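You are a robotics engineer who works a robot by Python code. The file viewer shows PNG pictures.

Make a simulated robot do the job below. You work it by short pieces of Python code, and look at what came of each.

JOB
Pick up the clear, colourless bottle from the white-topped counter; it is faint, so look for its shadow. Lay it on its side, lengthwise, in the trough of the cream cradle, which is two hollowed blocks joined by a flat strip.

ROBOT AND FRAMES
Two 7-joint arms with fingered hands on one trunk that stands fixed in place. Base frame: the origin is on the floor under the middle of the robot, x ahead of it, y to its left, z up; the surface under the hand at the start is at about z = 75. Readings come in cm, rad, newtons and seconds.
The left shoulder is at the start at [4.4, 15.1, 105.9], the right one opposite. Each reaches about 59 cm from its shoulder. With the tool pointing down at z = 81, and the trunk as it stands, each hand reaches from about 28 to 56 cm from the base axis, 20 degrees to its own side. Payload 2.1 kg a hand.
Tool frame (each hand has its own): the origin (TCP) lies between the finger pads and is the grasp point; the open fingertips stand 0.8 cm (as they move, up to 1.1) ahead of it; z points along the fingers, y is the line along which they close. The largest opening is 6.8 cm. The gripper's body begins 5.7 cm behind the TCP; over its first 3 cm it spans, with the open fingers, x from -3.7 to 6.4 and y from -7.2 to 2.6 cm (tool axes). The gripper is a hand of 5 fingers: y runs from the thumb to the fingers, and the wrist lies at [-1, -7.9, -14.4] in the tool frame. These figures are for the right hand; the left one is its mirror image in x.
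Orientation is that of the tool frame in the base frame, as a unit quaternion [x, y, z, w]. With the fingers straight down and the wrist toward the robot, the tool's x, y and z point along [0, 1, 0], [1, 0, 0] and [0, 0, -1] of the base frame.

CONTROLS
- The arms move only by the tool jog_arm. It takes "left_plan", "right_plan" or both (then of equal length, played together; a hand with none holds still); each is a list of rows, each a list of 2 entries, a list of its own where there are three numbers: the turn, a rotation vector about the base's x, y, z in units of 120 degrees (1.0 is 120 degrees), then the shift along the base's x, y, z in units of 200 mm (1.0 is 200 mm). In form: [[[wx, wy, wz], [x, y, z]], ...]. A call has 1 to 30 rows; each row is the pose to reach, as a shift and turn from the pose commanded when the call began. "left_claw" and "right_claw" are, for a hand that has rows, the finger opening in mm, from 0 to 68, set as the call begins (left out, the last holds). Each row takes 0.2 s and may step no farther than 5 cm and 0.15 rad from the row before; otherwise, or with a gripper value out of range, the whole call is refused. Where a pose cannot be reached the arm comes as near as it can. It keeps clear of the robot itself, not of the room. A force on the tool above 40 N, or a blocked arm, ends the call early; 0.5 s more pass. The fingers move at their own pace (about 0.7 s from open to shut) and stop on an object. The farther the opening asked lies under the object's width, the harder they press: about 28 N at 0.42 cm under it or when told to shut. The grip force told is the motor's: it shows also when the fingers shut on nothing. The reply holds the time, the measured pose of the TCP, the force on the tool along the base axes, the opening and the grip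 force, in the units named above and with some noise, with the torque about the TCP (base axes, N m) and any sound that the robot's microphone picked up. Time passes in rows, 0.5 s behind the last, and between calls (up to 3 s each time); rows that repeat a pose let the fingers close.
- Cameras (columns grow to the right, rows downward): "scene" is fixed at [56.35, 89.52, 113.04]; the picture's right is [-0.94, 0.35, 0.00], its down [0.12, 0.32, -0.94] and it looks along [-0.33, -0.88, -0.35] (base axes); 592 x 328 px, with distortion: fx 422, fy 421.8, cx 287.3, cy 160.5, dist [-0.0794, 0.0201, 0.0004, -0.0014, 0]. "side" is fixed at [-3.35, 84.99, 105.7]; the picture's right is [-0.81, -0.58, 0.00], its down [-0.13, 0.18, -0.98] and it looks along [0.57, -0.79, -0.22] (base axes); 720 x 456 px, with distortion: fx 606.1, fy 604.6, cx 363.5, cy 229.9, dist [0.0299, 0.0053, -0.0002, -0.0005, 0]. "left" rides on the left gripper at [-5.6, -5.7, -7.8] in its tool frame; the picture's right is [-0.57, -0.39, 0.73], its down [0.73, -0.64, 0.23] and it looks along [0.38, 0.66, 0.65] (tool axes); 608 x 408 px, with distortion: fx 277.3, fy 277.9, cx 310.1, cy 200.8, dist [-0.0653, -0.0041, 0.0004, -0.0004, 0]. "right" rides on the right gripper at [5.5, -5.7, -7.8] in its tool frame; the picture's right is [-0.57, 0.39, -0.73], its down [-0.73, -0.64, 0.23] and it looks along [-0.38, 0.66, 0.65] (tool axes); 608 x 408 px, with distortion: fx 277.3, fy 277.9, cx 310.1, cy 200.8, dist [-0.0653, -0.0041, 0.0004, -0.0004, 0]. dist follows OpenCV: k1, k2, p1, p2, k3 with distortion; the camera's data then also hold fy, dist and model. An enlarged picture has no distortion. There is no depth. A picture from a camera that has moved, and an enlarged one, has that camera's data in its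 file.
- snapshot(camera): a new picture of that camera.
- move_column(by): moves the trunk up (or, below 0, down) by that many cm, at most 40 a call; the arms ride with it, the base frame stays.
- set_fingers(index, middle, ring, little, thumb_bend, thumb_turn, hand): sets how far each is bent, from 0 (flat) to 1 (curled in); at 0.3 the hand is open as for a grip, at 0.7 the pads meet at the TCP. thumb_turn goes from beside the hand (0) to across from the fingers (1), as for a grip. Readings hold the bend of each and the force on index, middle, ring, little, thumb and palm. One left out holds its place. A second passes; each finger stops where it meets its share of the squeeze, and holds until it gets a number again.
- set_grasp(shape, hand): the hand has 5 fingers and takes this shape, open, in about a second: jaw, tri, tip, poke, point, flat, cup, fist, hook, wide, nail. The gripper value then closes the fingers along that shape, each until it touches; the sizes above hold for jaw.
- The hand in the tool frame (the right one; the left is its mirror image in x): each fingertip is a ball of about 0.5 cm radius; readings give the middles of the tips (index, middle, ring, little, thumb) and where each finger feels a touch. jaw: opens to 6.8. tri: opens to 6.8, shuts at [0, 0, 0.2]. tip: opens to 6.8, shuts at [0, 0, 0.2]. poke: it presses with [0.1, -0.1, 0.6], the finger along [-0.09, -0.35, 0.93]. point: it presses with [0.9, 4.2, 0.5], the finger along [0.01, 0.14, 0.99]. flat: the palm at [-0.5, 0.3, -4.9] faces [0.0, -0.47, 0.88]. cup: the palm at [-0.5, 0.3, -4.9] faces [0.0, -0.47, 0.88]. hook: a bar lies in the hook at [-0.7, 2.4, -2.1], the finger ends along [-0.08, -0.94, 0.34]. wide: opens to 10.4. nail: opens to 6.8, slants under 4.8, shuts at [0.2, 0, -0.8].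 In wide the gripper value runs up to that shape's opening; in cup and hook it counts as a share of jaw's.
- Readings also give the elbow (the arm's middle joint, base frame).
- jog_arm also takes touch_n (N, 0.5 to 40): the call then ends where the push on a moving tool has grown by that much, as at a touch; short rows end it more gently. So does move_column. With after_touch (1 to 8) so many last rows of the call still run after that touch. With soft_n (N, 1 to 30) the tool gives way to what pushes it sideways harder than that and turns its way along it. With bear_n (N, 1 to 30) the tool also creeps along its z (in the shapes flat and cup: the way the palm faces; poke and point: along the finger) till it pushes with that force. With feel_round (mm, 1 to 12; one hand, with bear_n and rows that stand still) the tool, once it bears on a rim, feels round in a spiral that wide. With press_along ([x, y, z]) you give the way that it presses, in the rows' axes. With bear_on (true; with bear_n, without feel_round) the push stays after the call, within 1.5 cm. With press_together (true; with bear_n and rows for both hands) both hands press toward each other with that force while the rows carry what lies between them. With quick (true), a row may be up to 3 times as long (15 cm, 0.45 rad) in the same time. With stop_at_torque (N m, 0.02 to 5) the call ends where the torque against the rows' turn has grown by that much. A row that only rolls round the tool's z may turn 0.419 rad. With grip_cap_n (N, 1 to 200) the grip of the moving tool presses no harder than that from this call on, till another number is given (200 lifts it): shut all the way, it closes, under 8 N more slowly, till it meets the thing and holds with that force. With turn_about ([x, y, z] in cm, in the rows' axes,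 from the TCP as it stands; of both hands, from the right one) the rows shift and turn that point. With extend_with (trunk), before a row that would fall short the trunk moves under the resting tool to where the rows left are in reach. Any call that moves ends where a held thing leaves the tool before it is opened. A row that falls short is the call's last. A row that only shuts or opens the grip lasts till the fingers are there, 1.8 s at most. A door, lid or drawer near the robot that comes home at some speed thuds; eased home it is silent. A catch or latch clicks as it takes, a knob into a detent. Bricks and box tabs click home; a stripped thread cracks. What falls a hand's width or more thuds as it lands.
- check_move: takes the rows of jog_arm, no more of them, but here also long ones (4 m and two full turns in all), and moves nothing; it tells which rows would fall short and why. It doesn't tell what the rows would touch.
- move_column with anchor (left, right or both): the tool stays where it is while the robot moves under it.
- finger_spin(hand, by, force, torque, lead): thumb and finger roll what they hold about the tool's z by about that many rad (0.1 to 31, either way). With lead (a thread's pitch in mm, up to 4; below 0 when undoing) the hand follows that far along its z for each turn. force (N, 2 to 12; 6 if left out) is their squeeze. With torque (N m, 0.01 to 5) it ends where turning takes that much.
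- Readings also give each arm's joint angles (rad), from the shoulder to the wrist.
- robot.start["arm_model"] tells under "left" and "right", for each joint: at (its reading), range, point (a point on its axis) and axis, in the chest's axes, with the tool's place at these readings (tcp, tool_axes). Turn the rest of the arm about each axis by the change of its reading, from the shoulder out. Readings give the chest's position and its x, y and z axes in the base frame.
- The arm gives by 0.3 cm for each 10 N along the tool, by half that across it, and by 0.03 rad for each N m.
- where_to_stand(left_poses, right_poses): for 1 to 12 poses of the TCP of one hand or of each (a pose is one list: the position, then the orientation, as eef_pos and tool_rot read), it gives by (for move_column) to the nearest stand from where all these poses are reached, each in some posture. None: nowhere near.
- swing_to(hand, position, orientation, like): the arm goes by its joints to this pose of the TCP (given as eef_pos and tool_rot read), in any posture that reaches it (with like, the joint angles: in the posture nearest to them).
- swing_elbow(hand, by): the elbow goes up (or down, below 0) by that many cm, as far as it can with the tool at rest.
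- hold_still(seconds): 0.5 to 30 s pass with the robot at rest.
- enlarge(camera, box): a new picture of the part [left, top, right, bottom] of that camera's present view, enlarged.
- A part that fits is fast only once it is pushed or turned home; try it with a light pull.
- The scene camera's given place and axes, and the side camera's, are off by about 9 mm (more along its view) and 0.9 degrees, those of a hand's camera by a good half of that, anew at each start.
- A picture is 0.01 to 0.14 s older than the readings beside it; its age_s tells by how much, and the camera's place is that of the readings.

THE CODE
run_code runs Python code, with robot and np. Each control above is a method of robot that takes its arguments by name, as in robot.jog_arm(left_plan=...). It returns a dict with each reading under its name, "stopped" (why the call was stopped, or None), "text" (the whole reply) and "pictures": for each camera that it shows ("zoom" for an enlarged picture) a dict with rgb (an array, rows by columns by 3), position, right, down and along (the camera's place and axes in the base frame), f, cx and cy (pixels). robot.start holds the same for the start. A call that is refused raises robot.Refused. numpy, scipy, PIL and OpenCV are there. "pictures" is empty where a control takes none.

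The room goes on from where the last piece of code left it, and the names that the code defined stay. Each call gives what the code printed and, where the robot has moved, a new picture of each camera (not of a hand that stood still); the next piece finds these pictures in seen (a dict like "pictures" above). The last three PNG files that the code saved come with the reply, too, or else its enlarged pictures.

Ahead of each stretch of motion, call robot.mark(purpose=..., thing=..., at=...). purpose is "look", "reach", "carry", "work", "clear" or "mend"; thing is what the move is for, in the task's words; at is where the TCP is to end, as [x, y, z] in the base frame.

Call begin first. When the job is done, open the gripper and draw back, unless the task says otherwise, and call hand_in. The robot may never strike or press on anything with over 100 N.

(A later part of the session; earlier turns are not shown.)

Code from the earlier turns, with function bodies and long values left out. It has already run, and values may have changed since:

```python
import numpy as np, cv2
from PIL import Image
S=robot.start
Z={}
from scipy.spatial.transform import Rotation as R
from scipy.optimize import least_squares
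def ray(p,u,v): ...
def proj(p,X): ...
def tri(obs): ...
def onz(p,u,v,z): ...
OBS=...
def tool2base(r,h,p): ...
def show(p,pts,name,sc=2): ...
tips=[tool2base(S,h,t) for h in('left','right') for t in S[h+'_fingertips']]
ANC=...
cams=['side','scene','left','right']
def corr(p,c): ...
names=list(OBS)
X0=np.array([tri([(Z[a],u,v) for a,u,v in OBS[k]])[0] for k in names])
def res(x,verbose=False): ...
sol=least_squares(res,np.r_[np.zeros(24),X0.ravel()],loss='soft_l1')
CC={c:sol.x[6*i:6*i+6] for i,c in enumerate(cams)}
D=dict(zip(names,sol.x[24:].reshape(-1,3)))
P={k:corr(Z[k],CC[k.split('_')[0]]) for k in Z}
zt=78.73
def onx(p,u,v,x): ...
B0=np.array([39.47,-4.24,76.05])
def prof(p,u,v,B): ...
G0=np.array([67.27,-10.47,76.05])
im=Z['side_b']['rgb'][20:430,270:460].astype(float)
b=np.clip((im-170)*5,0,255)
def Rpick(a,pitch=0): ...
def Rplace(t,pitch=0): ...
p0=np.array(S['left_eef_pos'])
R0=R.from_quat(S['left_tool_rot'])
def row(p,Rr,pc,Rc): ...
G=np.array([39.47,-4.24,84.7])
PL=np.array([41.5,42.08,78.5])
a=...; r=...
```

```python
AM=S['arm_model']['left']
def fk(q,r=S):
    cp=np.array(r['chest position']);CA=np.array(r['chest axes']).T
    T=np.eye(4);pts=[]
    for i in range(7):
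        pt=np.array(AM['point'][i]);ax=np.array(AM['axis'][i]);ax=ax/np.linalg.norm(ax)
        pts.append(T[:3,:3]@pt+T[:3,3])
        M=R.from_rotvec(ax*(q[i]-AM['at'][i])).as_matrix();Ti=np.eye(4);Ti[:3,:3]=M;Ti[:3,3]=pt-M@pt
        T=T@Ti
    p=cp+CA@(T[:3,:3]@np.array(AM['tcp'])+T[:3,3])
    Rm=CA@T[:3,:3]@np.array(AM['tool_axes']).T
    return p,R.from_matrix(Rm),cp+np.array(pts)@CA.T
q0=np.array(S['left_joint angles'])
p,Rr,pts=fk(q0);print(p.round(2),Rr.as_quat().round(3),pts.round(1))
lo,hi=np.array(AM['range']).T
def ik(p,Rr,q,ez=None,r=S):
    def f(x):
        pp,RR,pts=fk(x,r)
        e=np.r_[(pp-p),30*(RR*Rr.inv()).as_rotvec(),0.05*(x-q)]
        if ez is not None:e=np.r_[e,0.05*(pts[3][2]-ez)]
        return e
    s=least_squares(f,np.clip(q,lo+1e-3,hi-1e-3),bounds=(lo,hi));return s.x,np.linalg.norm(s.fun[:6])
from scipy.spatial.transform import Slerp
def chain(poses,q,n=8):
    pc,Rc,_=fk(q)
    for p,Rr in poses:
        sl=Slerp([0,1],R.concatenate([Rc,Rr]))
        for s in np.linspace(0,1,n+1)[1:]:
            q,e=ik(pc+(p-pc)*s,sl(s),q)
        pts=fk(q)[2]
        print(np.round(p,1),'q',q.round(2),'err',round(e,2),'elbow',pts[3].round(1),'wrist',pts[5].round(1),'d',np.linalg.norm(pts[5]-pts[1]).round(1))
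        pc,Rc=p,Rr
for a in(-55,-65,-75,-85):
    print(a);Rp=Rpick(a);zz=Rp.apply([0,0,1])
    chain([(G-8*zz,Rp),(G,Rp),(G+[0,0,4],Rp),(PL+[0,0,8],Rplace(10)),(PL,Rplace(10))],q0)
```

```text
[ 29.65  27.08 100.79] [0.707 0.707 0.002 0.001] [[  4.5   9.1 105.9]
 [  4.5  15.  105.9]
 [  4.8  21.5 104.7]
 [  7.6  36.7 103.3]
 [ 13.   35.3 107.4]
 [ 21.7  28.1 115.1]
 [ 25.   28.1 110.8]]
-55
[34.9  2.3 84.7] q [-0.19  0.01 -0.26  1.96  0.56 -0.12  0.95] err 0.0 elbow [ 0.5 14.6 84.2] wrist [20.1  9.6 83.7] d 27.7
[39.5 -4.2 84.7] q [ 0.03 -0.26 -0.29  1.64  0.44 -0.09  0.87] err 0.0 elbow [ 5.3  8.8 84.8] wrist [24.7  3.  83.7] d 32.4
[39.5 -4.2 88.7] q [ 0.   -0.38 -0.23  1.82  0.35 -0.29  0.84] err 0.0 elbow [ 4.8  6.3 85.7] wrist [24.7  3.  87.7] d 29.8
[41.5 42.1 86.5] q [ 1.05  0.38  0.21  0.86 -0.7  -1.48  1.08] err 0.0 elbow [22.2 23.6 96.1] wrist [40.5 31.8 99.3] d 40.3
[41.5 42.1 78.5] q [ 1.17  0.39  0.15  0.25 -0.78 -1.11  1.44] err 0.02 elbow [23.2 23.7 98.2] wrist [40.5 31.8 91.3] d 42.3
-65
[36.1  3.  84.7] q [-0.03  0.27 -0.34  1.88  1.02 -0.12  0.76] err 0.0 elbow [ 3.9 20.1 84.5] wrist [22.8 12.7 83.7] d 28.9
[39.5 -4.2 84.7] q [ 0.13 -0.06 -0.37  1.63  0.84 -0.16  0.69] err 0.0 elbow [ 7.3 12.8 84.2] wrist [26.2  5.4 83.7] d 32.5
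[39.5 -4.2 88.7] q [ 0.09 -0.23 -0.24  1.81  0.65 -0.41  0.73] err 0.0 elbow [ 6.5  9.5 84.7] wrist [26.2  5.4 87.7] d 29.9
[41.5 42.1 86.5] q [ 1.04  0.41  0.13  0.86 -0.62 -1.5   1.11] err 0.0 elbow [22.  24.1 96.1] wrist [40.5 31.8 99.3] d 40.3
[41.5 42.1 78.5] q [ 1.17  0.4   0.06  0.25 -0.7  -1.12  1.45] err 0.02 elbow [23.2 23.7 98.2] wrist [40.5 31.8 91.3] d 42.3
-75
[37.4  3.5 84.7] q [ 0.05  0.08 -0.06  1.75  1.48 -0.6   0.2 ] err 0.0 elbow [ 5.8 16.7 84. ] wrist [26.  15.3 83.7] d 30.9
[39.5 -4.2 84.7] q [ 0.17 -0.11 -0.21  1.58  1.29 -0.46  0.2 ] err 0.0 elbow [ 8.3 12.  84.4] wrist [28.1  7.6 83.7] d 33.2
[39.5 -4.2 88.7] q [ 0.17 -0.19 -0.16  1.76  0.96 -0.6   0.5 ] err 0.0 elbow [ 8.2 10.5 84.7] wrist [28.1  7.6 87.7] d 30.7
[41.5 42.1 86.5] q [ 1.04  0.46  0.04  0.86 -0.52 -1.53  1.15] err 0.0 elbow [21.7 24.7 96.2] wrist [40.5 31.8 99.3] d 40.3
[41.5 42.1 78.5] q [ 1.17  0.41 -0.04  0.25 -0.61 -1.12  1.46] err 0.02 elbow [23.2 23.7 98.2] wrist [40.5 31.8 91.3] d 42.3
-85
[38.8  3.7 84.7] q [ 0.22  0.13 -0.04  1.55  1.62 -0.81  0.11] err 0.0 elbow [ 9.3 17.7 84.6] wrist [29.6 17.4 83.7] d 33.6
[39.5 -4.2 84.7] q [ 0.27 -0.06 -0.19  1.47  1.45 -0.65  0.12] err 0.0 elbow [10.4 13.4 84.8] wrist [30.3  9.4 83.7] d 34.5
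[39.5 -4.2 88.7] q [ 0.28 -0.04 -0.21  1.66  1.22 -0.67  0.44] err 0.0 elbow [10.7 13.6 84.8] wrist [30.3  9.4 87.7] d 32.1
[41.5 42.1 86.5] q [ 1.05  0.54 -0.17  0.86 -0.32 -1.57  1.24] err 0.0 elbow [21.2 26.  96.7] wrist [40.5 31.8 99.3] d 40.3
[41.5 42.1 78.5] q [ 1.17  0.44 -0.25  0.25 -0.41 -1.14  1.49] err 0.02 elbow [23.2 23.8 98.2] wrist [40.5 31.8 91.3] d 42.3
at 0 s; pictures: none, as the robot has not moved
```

```python
def ease(n):
    s=np.linspace(0,1,n+1)[1:];return s*s*(3-2*s)
def bez(pts,s):
    pts=[np.array(p,float) for p in pts]
    while len(pts)>1: pts=[a+(b-a)*s for a,b in zip(pts[:-1],pts[1:])]
    return pts[0]
cmd=[np.array([30.0,27.3,100.57]),R.from_quat(S['left_tool_rot'])]
def mkrows(poses): 
    rows=[row(p,q,cmd[0],cmd[1]) for p,q in poses]
    pp=[cmd]+list(poses)
    print('max step',max(np.linalg.norm(a[0]-b[0]) for a,b in zip(pp[:-1],pp[1:])).round(2),max((a[1]*b[1].inv()).magnitude() for a,b in zip(pp[:-1],pp[1:])).__round__(3))
    return rows
def brief(r):
    print('stopped',r['stopped'])
    print('\n'.join(l for l in r['text'].split('\n') if not l.startswith('right_') or l.startswith('right_eef')))
Rp=Rpick(-70);zz=Rp.apply([0,0,1]);yy=Rp.apply([0,1,0])
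PRE=G-6.5*zz
sl=Slerp([0,1],R.concatenate([cmd[1],Rp]))
ctrl=[cmd[0],cmd[0]+[1.5,-6,-6],PRE-8*zz+[0,0,1],PRE]
poses=[(bez(ctrl,s),sl(s)) for s in ease(18)]
rows=mkrows(poses)
c=robot.check_move(left_plan=rows);print(c['text'])
if 'every row is in reach' in c['text']:
    robot.mark(purpose='reach',thing='clear, colourless bottle',at=[float(v) for v in PRE])
    r=robot.jog_arm(left_plan=rows,left_claw=68);cmd=list(poses[-1]);brief(r);print(cmd[0],cmd[1].as_quat())
```

```text
max step 2.86 0.133
every row is in reach
left fingertips at the last pose, as now bent (base frame): [[40.7, 2.9, 85.2], [40.8, 2.8, 84.1], [40.7, 3.1, 83.0], [40.1, 4.3, 82.0], [33.4, 0.4, 84.8]]
stopped None
t: 4.7
left_eef_pos: [37.31, 1.88, 84.83]
left_tool_rot: [0.404, 0.579, -0.405, 0.581]
left_force: [-0.6, -1.4, 0.3]
left_moment: [0.04, 0.01, 0.0]
left_grip_width: 6.77
left_gripper_force: 0.1
left_shape: jaw
left_bend: [0.3, 0.3, 0.3, 0.3, 0.3, 0.97]
left_finger forces: [0.1, 0.0, 0.1, 0.0, 0.0, 0.0]
left_fingertips: [[-0.43, 3.81, 0.21], [0.71, 3.87, 0.32], [1.78, 3.86, 0.04], [2.83, 3.76, -1.33], [-0.01, -3.88, 0.07]]
left_joint angles: [0.038, 0.244, -0.333, 1.817, 1.349, -0.215, 0.438]
left_elbow: [5.55, 19.5, 84.35]
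right_eef_pos: [41.46, -2.22, 103.16]
left joints allow a turn about the tool's z of: [0.0, 0.0]
trunk travel left (down, up): [-30.0, 60.4]
chest position: [2.91, 0.03, 106.17]
chest axes: [[0.9937, -0.0001, -0.1117], [0.0, 1.0, -0.0004], [0.1117, 0.0004, 0.9937]]
[37.24686907  1.86800204 84.7       ] [ 0.40557979  0.57922797 -0.40557979  0.57922797]
at 5 s; pictures: scene, left, side
```

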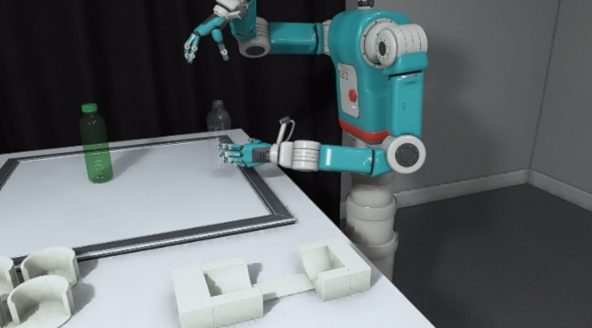

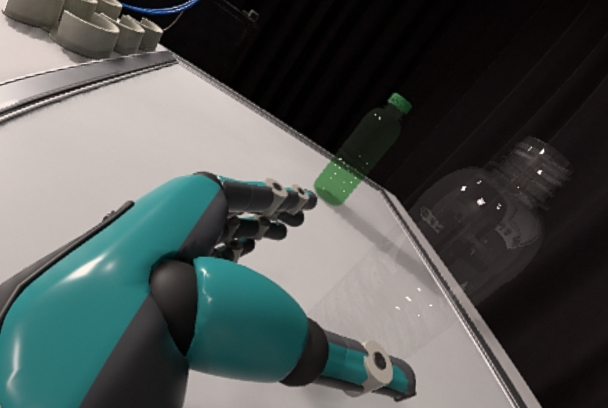

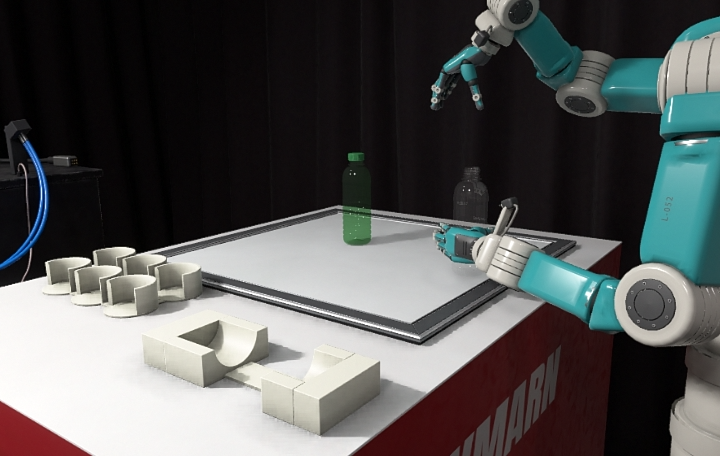

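```python
Rs=R.from_quat(S['left_tool_rot'])
cl_t=np.r_[Rs.inv().apply(CC['left'][:3]),Rs.inv().apply(CC['left'][3:])]
def cleft(p,r):
    Rr=R.from_quat(r['left_tool_rot']);return corr(p,np.r_[Rr.apply(cl_t[:3]),Rr.apply(cl_t[3:])])
PROF=[(0.3,2.5),(1.2,2.82),(3,2.82),(5,2.82),(7,2.82),(9,2.82),(11,2.82),(12,2.85),(13.4,2.72),(14.6,2.24),(15.58,1.65),(16.8,1.3),(17.37,1.25)]
def sil(p,B,ax):
    ax=np.array(ax,float);out=[]
    for h,rad in PROF:
        c=B+ax*h;v=np.array(p['position'])-c;v-=ax*(v@ax);dd=np.linalg.norm(v);v/=dd;w=np.cross(ax,v)
        ca=min(rad/dd,1);sa=np.sqrt(1-ca*ca)
        out+=[c+rad*(ca*v+sa*w),c+rad*(ca*v-sa*w)]
    for t in np.linspace(0,2*np.pi,12,endpoint=False):
        out.append(B+ax*17.37+1.22*(np.cos(t)*v+np.sin(t)*w))
    return out
def gam(p,g=0.5):
    q=dict(p);q['rgb']=(255*(p['rgb']/255.)**g).astype(np.uint8);return q
zl=robot.enlarge(camera='left',box=[280,120,608,400])['pictures']['zoom']
pl=cleft(zl,r)
tp=[tool2base(r,'left',t) for t in r['left_fingertips']]
show(gam(pl,0.6),sil(pl,B0,[0,0,1])+tp+[D['g_top'],D['g_base']],'a.png')
zs=corr(robot.enlarge(camera='scene',box=[190,90,300,190])['pictures']['zoom'],CC['scene'])
show(gam(zs,0.7),sil(zs,B0,[0,0,1])+tp,'b.png')
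```

```text
at 5 s; pictures: a.png, b.png
```

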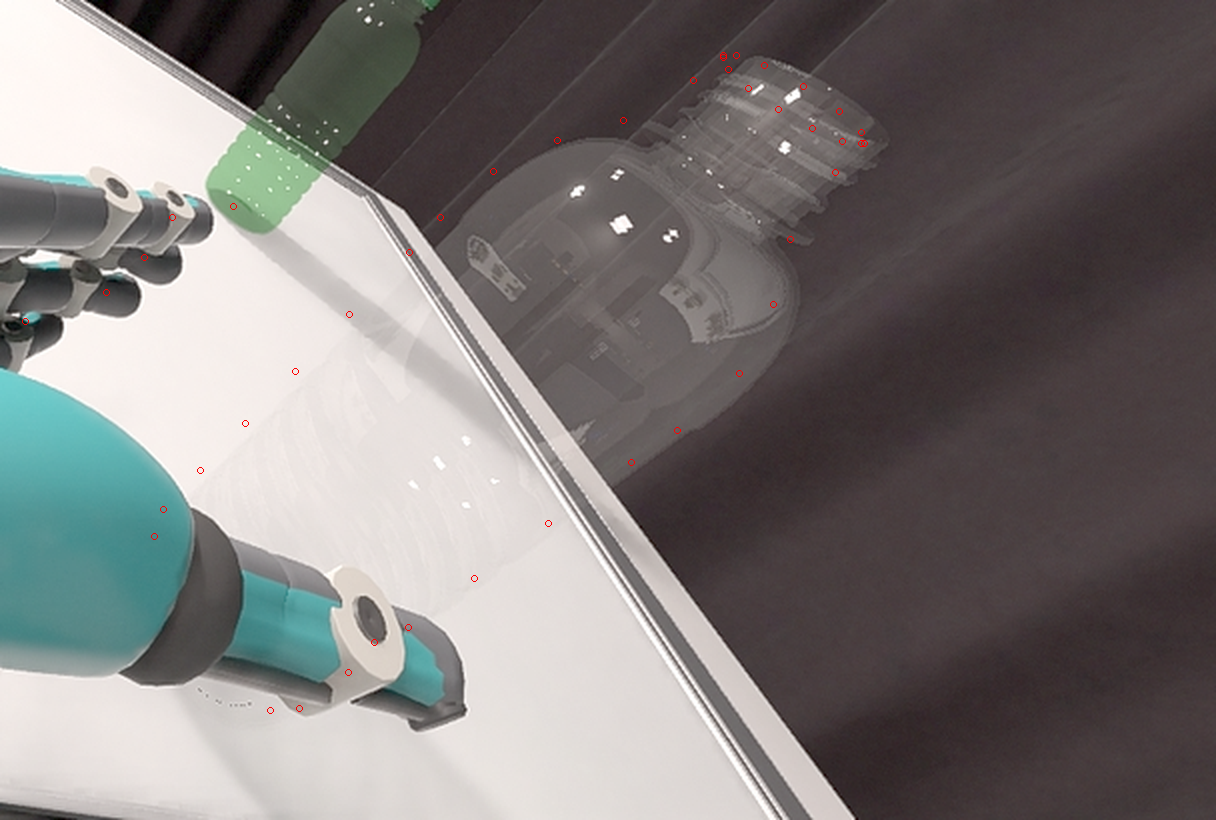

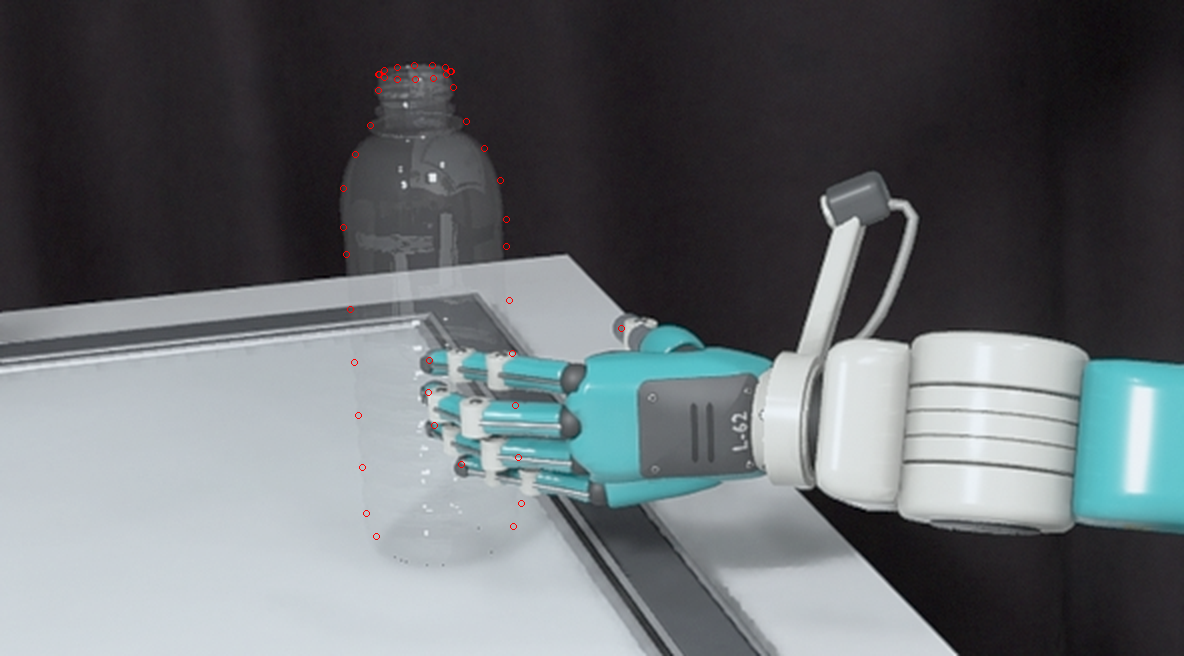

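```python
r_pre=r
zg=robot.enlarge(camera='left',box=[300,80,430,220])['pictures']['zoom']
zf=robot.enlarge(camera='left',box=[230,170,430,408])['pictures']['zoom']
show(gam(zg,0.8),[],'a.png');show(gam(zf,0.6),[],'b.png')
```

```text
at 5 s; pictures: a.png, b.png
```

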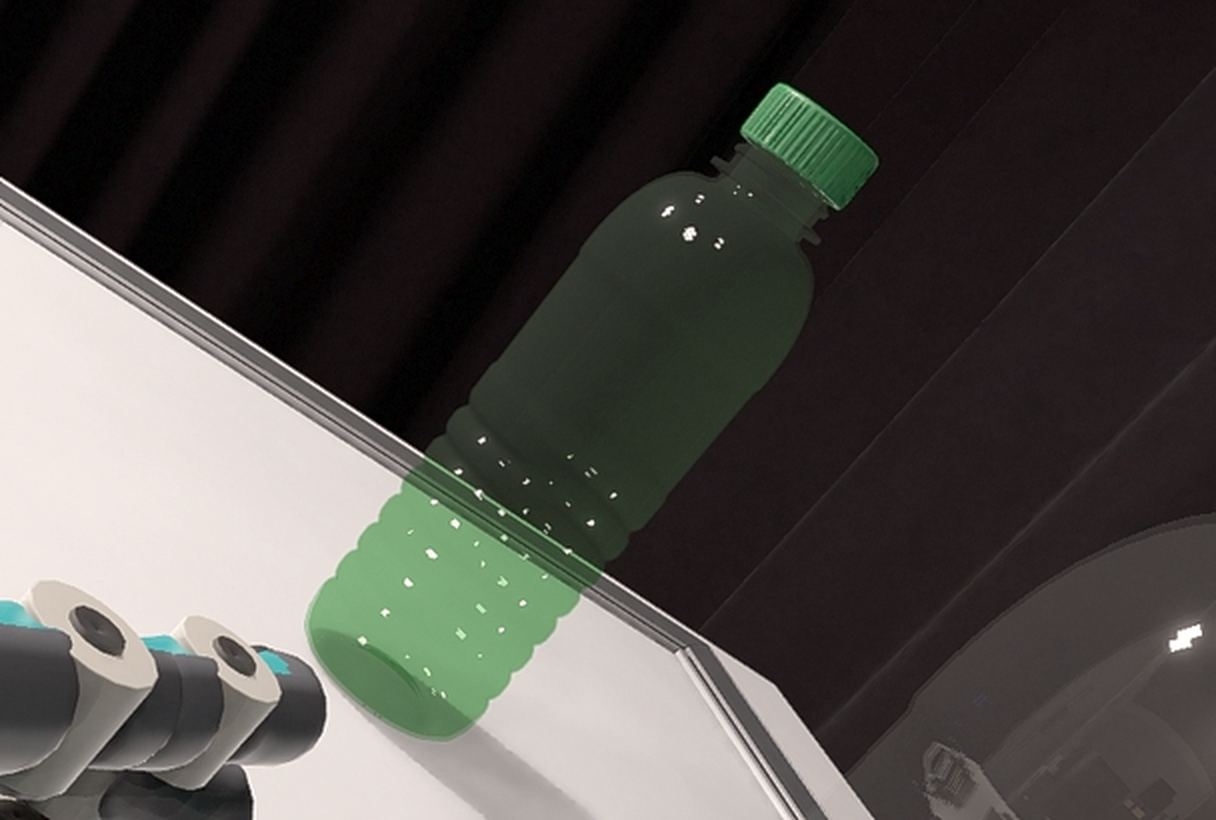

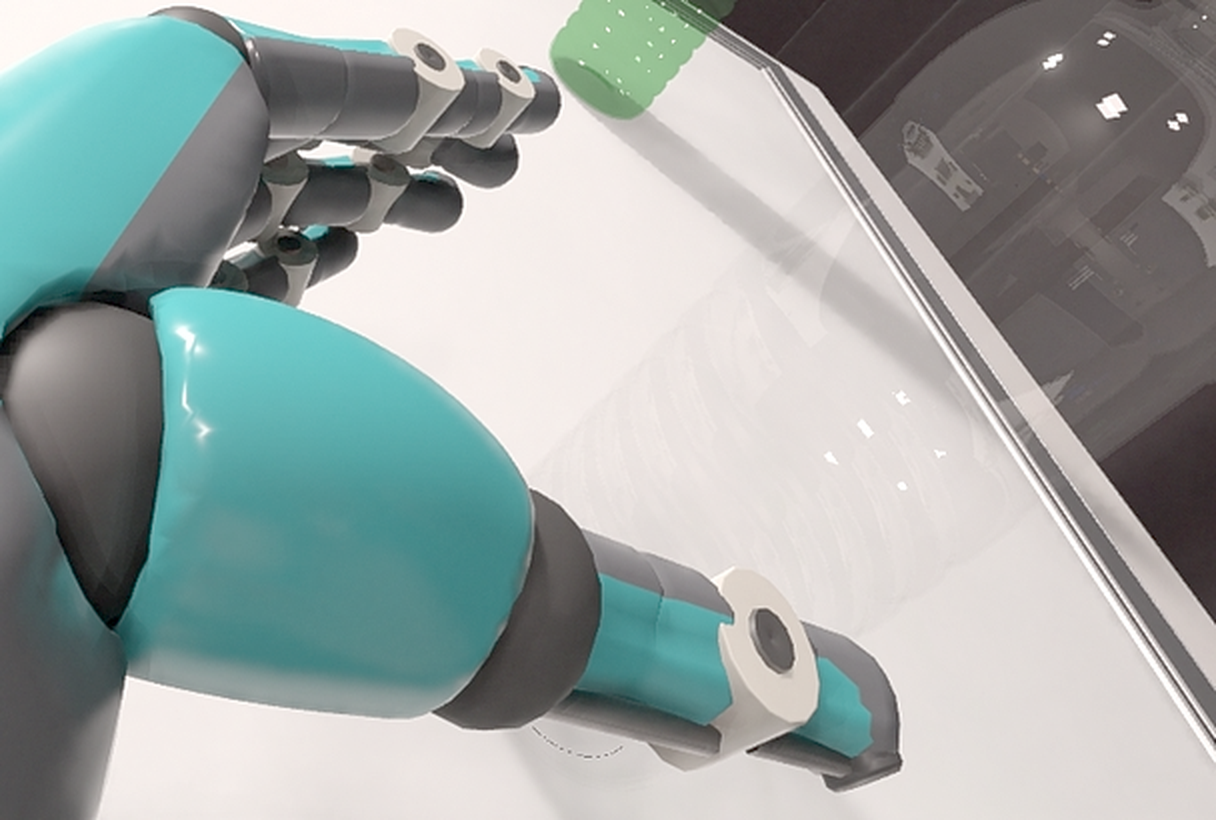

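```python
Z['left2_g']=zg;Z['left2_f']=zf;Z['left2_l']=zl
Z['scene_2']=robot.enlarge(camera='scene',box=[190,90,300,190])['pictures']['zoom']
OBS['g_top']+= [('left2_g',829/2,121/2)];OBS['g_base']+=[('left2_g',390/2,685/2)];OBS['mouth']+=[('left2_l',820/2,97/2)]
ANC+= [('left2_f',528/2,100/2,tp[0]),('left2_f',489/2,158/2,tp[1]),('left2_f',434/2,202/2,tp[2]),('left2_f',331/2,250/2,tp[3]),('left2_f',842/2,690/2,tp[4]),
 ('scene_2',432/2,362/2,tp[0]),('scene_2',464/2,467/2,tp[3]),('scene_2',625/2,327/2,tp[4])]
SIL=[('left2_l',464/2,210/2),('left2_l',438/2,243/2),('left2_l',200/2,492/2),('left2_l',690/2,433/2),('left2_l',625/2,482/2),('left2_l',440/2,608/2),
 ('side_b',303,200),('side_b',421,200),('side_b',299,370),('side_b',414,370),('scene_2',341/2,215/2),('scene_2',502/2,215/2),('scene_2',346/2,265/2),('scene_2',504/2,255/2)]
R2=R.from_quat(r_pre['left_tool_rot'])
def res2(x,verbose=False):
    C={c:x[6*i:6*i+6] for i,c in enumerate(cams)};X=x[25:].reshape(-1,3);rad=x[24];r=[]
    M=R2*Rs.inv();C['left2']=np.r_[M.apply(C['left'][:3]),M.apply(C['left'][3:])]
    P={k:corr(Z[k],C[k.split('_')[0]]) for k in Z}
    for c in cams:
        s=1 if c in('side','scene') else .55
        r+=list(C[c][:3]/(0.6*s))+list(C[c][3:]/(0.01*s))
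    for k,Xi in zip(names,X):
        for a,u,v in OBS[k]:
            e=(proj(P[a],Xi)[0]-[u,v]);sg=4 if (k in('base','mouth','g_base') or a.startswith('left2')) else 2
            r+=list(e/sg)
            if verbose and np.abs(e).max()>2:print(k,a,e.round(1))
    for a,u,v,Xi in ANC:
        e=proj(P[a],Xi)[0]-[u,v]
        sg=0.12*P[a]['f']/np.linalg.norm(Xi-P[a]['position'])
        r+=list(e/sg)
        if verbose:print('anc',a,e.round(1),round(sg,1))
    D=dict(zip(names,X))
    for a,u,v in SIL:
        o,d=ray(P[a],u,v);dd=d[:2]/np.linalg.norm(d[:2]);w=(D['base']-o)[:2];e=abs(w[0]*dd[1]-w[1]*dd[0])-rad
        r.append(e/0.06)
        if verbose:print('sil',a,round(e,2))
    for grp in ([k for k in names if k.endswith('_top') and k[0] in 'AB'],[k for k in names if k.endswith('_bot')],['base','g_base']):
        z=np.array([D[k][2] for k in grp]);r+=list((z-z.mean())/0.05)
    r+=list((D['mouth']-D['base'])[:2]/0.03)+list((D['g_top']-D['g_base'])[:2]/0.03)
    return np.array(r)
sol2=least_squares(res2,np.r_[sol.x[:24],2.82,sol.x[24:]],loss='soft_l1')
res2(sol2.x,True)
CC={c:sol2.x[6*i:6*i+6] for i,c in enumerate(cams)}
print({k:v.round(3) for k,v in CC.items()},'rad',sol2.x[24])
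D=dict(zip(names,sol2.x[25:].reshape(-1,3)))
for k in D:print(k,D[k].round(2))
cl_t=np.r_[Rs.inv().apply(CC['left'][:3]),Rs.inv().apply(CC['left'][3:])]
print('bottle in tool',R2.inv().apply(D['base']-np.array(r_pre['left_eef_pos'])).round(2))
```

```text
mouth left2_l [-3.9  0.3]
base side_b [0.8 2.4]
A_in_m_top left_c [-2.5 -0.7]
k_miter_out scene_k [3.8 0.2]
k_in scene_k [-4.4 -0. ]
k_in left_k [1.  2.6]
g_top left2_g [-2.8 -0.1]
g_base left2_g [-4.4 -4.1]
anc side_h [-1.2 -0.5] 4.4
anc side_h [1.  1.9] 4.5
anc side_h [3.8 1.8] 4.5
anc side_h [ 2.  -1.2] 4.6
anc side_h [ 5.9 -3. ] 4.7
anc side_h [1.6 2.2] 3.1
anc side_h [ 0.2 -0.1] 3.2
anc scene_h [-1.8  0.9] 1.7
anc scene_h [0.3 1.7] 1.7
anc scene_h [ 0.9 -1. ] 2.3
anc scene_h [-0.8  0. ] 2.5
anc scene_h [0.1 1.1] 2.5
anc right_g [-7.4  3.7] 9.5
anc right_g [ -2.  -11.3] 9.1
anc right_g [ 3.7 -5.5] 8.9
anc left_c [7.9 3.2] 4.5
anc left_c [8.3 2.1] 4.3
anc left_c [9.7 4.6] 4.2
anc left2_f [-2.6  0.1] 4.2
anc left2_f [-2.5 -1.2] 4.0
anc left2_f [-1.2  0.4] 3.9
anc left2_f [-5.2 -3.6] 4.0
anc left2_f [-12.3  -1.2] 5.6
anc scene_2 [-0.9 -0.2] 1.8
anc scene_2 [-0.8 -0.7] 1.8
anc scene_2 [-1.   0.7] 1.7
sil left2_l 0.07
sil left2_l -0.01
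sil left2_l -0.08
sil left2_l 0.02
sil left2_l 0.04
sil left2_l -0.11
sil side_b 0.0
sil side_b 0.03
sil side_b 0.01
sil side_b -0.02
sil scene_2 0.02
sil scene_2 -0.0
sil scene_2 -0.01
sil scene_2 -0.01
{'side': array([ 0.149, -0.765, -0.328,  0.007, -0.008,  0.003]), 'scene': array([ 0.242,  0.283,  0.233, -0.006, -0.01 ,  0.009]), 'left': array([ 1.011,  0.189,  0.297, -0.005, -0.   , -0.007]), 'right': array([ 0.398, -0.224, -0.386, -0.004,  0.003, -0.005])} rad 2.788047073311256
mouth [39.56 -4.35 93.49]
base [39.56 -4.35 76.13]
A_out_p_top [55.16 46.75 78.89]
A_out_m_top [55.16 37.31 78.89]
A_in_m_top [44.76 37.28 78.9 ]
A_in_p_top [44.84 46.77 78.91]
A_in_p_bot [44.83 46.75 75.28]
B_in_p_top [36.23 46.83 78.89]
B_in_m_top [36.22 37.33 78.89]
B_out_m_top [28.94 37.4  78.88]
B_out_p_top [28.98 46.82 78.9 ]
B_out_p_bot [28.98 46.86 75.28]
B_in_p_bot [36.25 46.84 75.27]
B_out_m_bot [28.91 37.45 75.28]
k_miter_out [32.17 24.19 76.35]
k_bot [31.85 24.56 75.22]
k_in [35.26 20.98 76.16]
g_top [ 67.26 -10.69  93.79]
g_base [ 67.26 -10.69  76.12]
bottle in tool [ 8.72 -0.04  6.6 ]
at 5 s; pictures: 031_zoom.png
```

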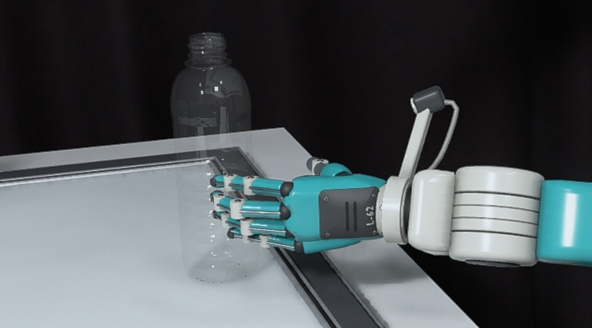

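```python
print(R2.inv().apply(np.array(zf['position'])-r_pre['left_eef_pos']).round(2), Rs.inv().apply(np.array(Z['left_c']['position'])-S['left_eef_pos']).round(2))
B0=D['base'].copy()
GR=cmd[0]+7.0*zz-0.03*yy
poses=[(cmd[0]+(GR-cmd[0])*s,Rp) for s in ease(8)]
rows=mkrows(poses)
c=robot.check_move(left_plan=rows);print(c['text'])
if 'every row is in reach' in c['text']:
    robot.mark(purpose='reach',thing='clear, colourless bottle',at=[float(v) for v in GR])
    r=robot.jog_arm(left_plan=rows);cmd=list(poses[-1]);brief(r);print(cmd[0])
    zl=robot.enlarge(camera='left',box=[200,20,608,400])['pictures']['zoom']
    tp=[tool2base(r,'left',t) for t in r['left_fingertips']]
    show(gam(cleft(zl,r),0.6),sil(cleft(zl,r),B0,[0,0,1])+tp,'a.png')
    zs=corr(robot.enlarge(camera='scene',box=[180,90,290,190])['pictures']['zoom'],CC['scene'])
    show(gam(zs,0.7),sil(zs,B0,[0,0,1])+tp,'b.png')
```

```text
[-5.56 -5.95 -7.78] [-5.35 -5.68 -7.96]
max step 1.29 0.0
every row is in reach
left fingertips at the last pose, as now bent (base frame): [[43.1, -3.7, 85.2], [43.2, -3.7, 84.1], [43.1, -3.5, 83.0], [42.5, -2.3, 82.0], [35.8, -6.2, 84.8]]
stopped None
t: 6.5
left_eef_pos: [39.32, -4.72, 84.95]
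left_tool_rot: [0.404, 0.579, -0.404, 0.581]
left_force: [0.1, 1.1, -0.2]
left_moment: [0.0, -0.03, -0.01]
left_grip_width: 6.77
left_gripper_force: 0.1
left_shape: jaw
left_bend: [0.3, 0.3, 0.3, 0.3, 0.3, 0.97]
left_finger forces: [0.1, 0.1, 0.0, 0.0, 0.0, 0.0]
left_fingertips: [[-0.43, 3.81, 0.21], [0.71, 3.87, 0.32], [1.78, 3.86, 0.04], [2.83, 3.76, -1.33], [-0.01, -3.88, 0.07]]
left_joint angles: [0.15, -0.03, -0.377, 1.634, 1.065, -0.223, 0.504]
left_elbow: [7.87, 13.62, 83.94]
right_eef_pos: [41.45, -2.35, 103.26]
left joints allow a turn about the tool's z of: [0.0, 0.0]
trunk travel left (down, up): [-30.0, 60.4]
chest position: [2.94, -0.01, 106.1]
chest axes: [[0.9937, 0.0, -0.112], [0.0, 1.0, 0.0002], [0.112, -0.0002, 0.9937]]
[39.61281929 -4.72010691 84.7       ]
at 7 s; pictures: scene, left, side, a.png, b.png
```

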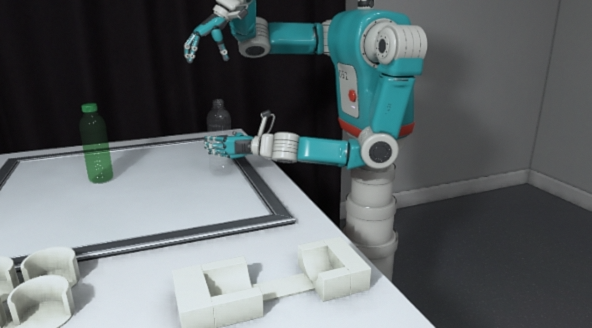

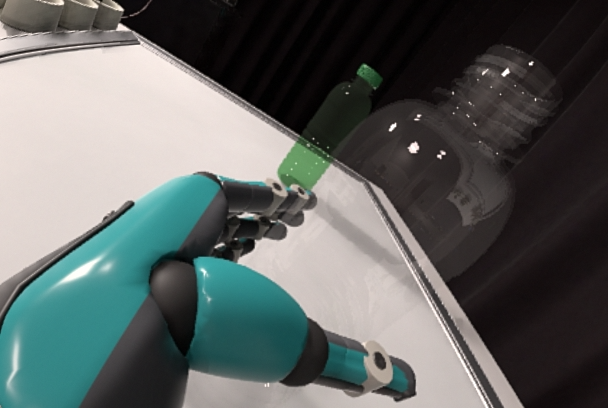

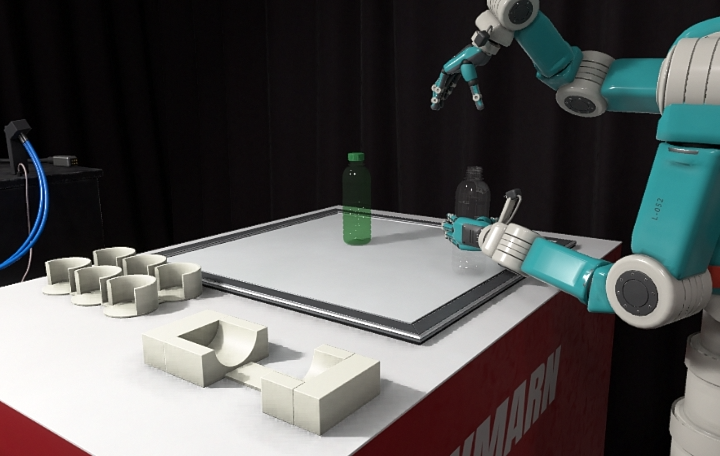

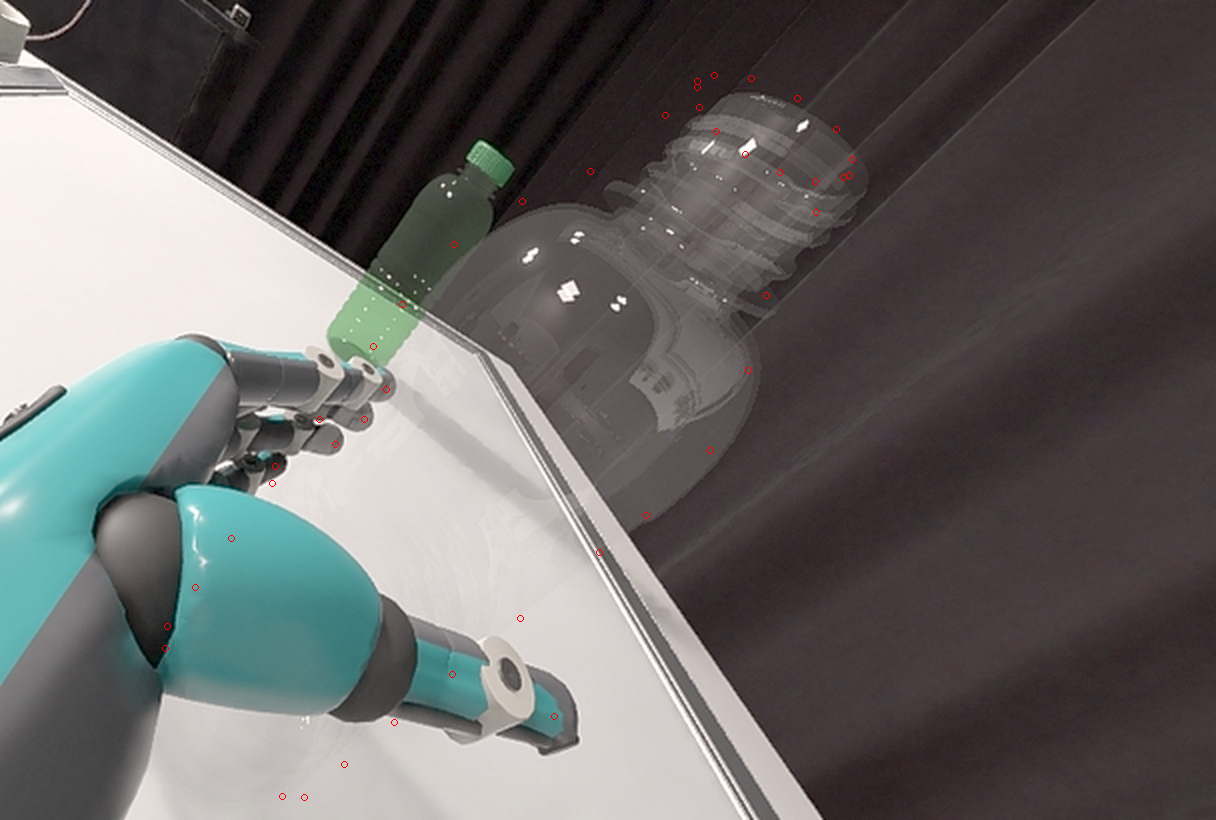

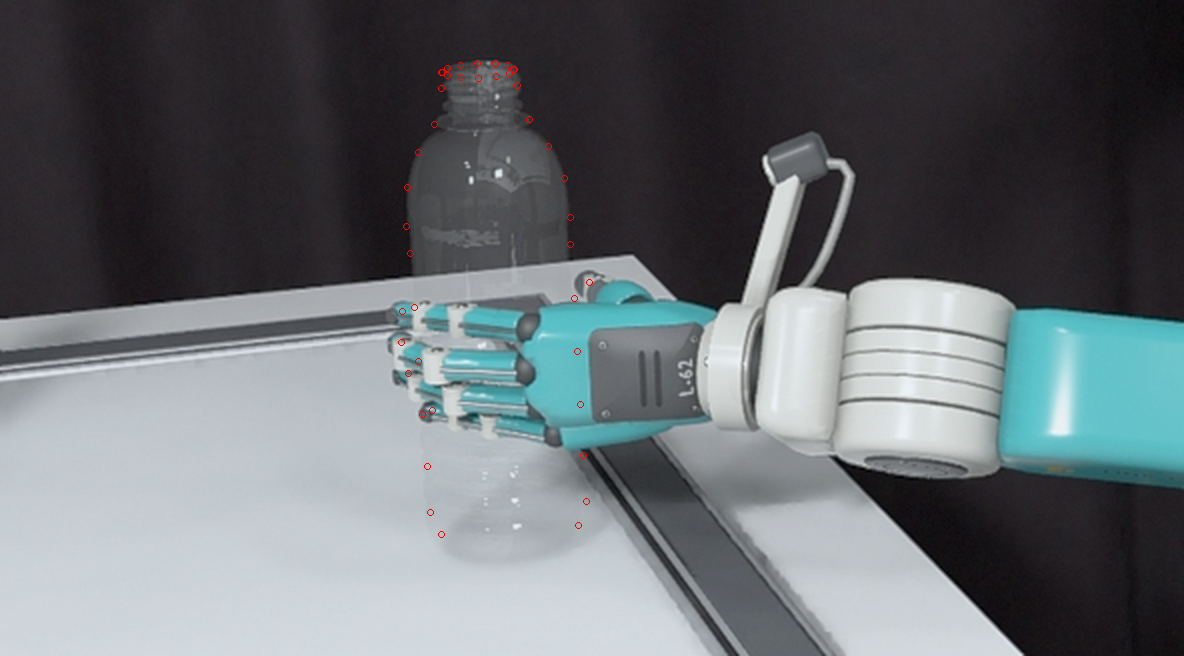

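```python
robot.mark(purpose='reach',thing='clear, colourless bottle',at=[float(v) for v in GR])
r=robot.jog_arm(left_plan=[[[0,0,0],[0,0,0]]],left_claw=0,grip_cap_n=12);brief(r)
r_grip=r
zl=robot.enlarge(camera='left',box=[200,20,608,400])['pictures']['zoom']
tp=[tool2base(r,'left',t) for t in r['left_fingertips']]
show(gam(cleft(zl,r),0.6),sil(cleft(zl,r),B0,[0,0,1])+tp,'a.png')
zs=corr(robot.enlarge(camera='scene',box=[180,90,290,190])['pictures']['zoom'],CC['scene'])
show(gam(zs,0.7),sil(zs,B0,[0,0,1])+tp,'b.png')
zd=corr(robot.enlarge(camera='side',box=[410,155,530,290])['pictures']['zoom'],CC['side'])
show(gam(zd,0.7),sil(zd,B0,[0,0,1])+tp,'c.png')
```

```text
stopped None
t: 7.6
left_eef_pos: [39.32, -4.7, 84.95]
left_tool_rot: [0.404, 0.579, -0.404, 0.581]
left_force: [-0.8, 0.1, -0.3]
left_mean force: [0.11, -0.14, -0.33]
left_moment: [-0.03, 0.0, 0.01]
left_grip_width: 5.14
left_gripper_force: 11.7
left_shape: jaw
left_bend: [0.4, 0.39, 0.4, 0.43, 0.41, 0.98]
left_finger forces: [3.9, 1.6, 0.9, 1.7, 7.9, 0.0]
left_fingertips: [[-0.46, 3.02, 0.33], [0.68, 3.06, 0.21], [1.76, 3.11, 0.0], [2.8, 2.88, -0.86], [-0.12, -3.03, 0.23]]
left_touch: [[-0.41, 2.72, 0.28], [0.68, 2.69, 0.38], [1.75, 2.65, 0.07], [2.8, 2.61, -0.83], [-0.04, -2.75, -0.13]]
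left_joint angles: [0.15, -0.03, -0.377, 1.634, 1.065, -0.223, 0.504]
left_elbow: [7.87, 13.62, 83.94]
right_eef_pos: [41.45, -2.35, 103.26]
left joints allow a turn about the tool's z of: [0.0, 0.0]
trunk travel left (down, up): [-30.0, 60.4]
chest position: [2.94, -0.01, 106.1]
chest axes: [[0.9937, 0.0, -0.112], [0.0, 1.0, 0.0002], [0.112, -0.0002, 0.9937]]
at 8 s; pictures: scene, left, side, a.png, b.png, c.png
```

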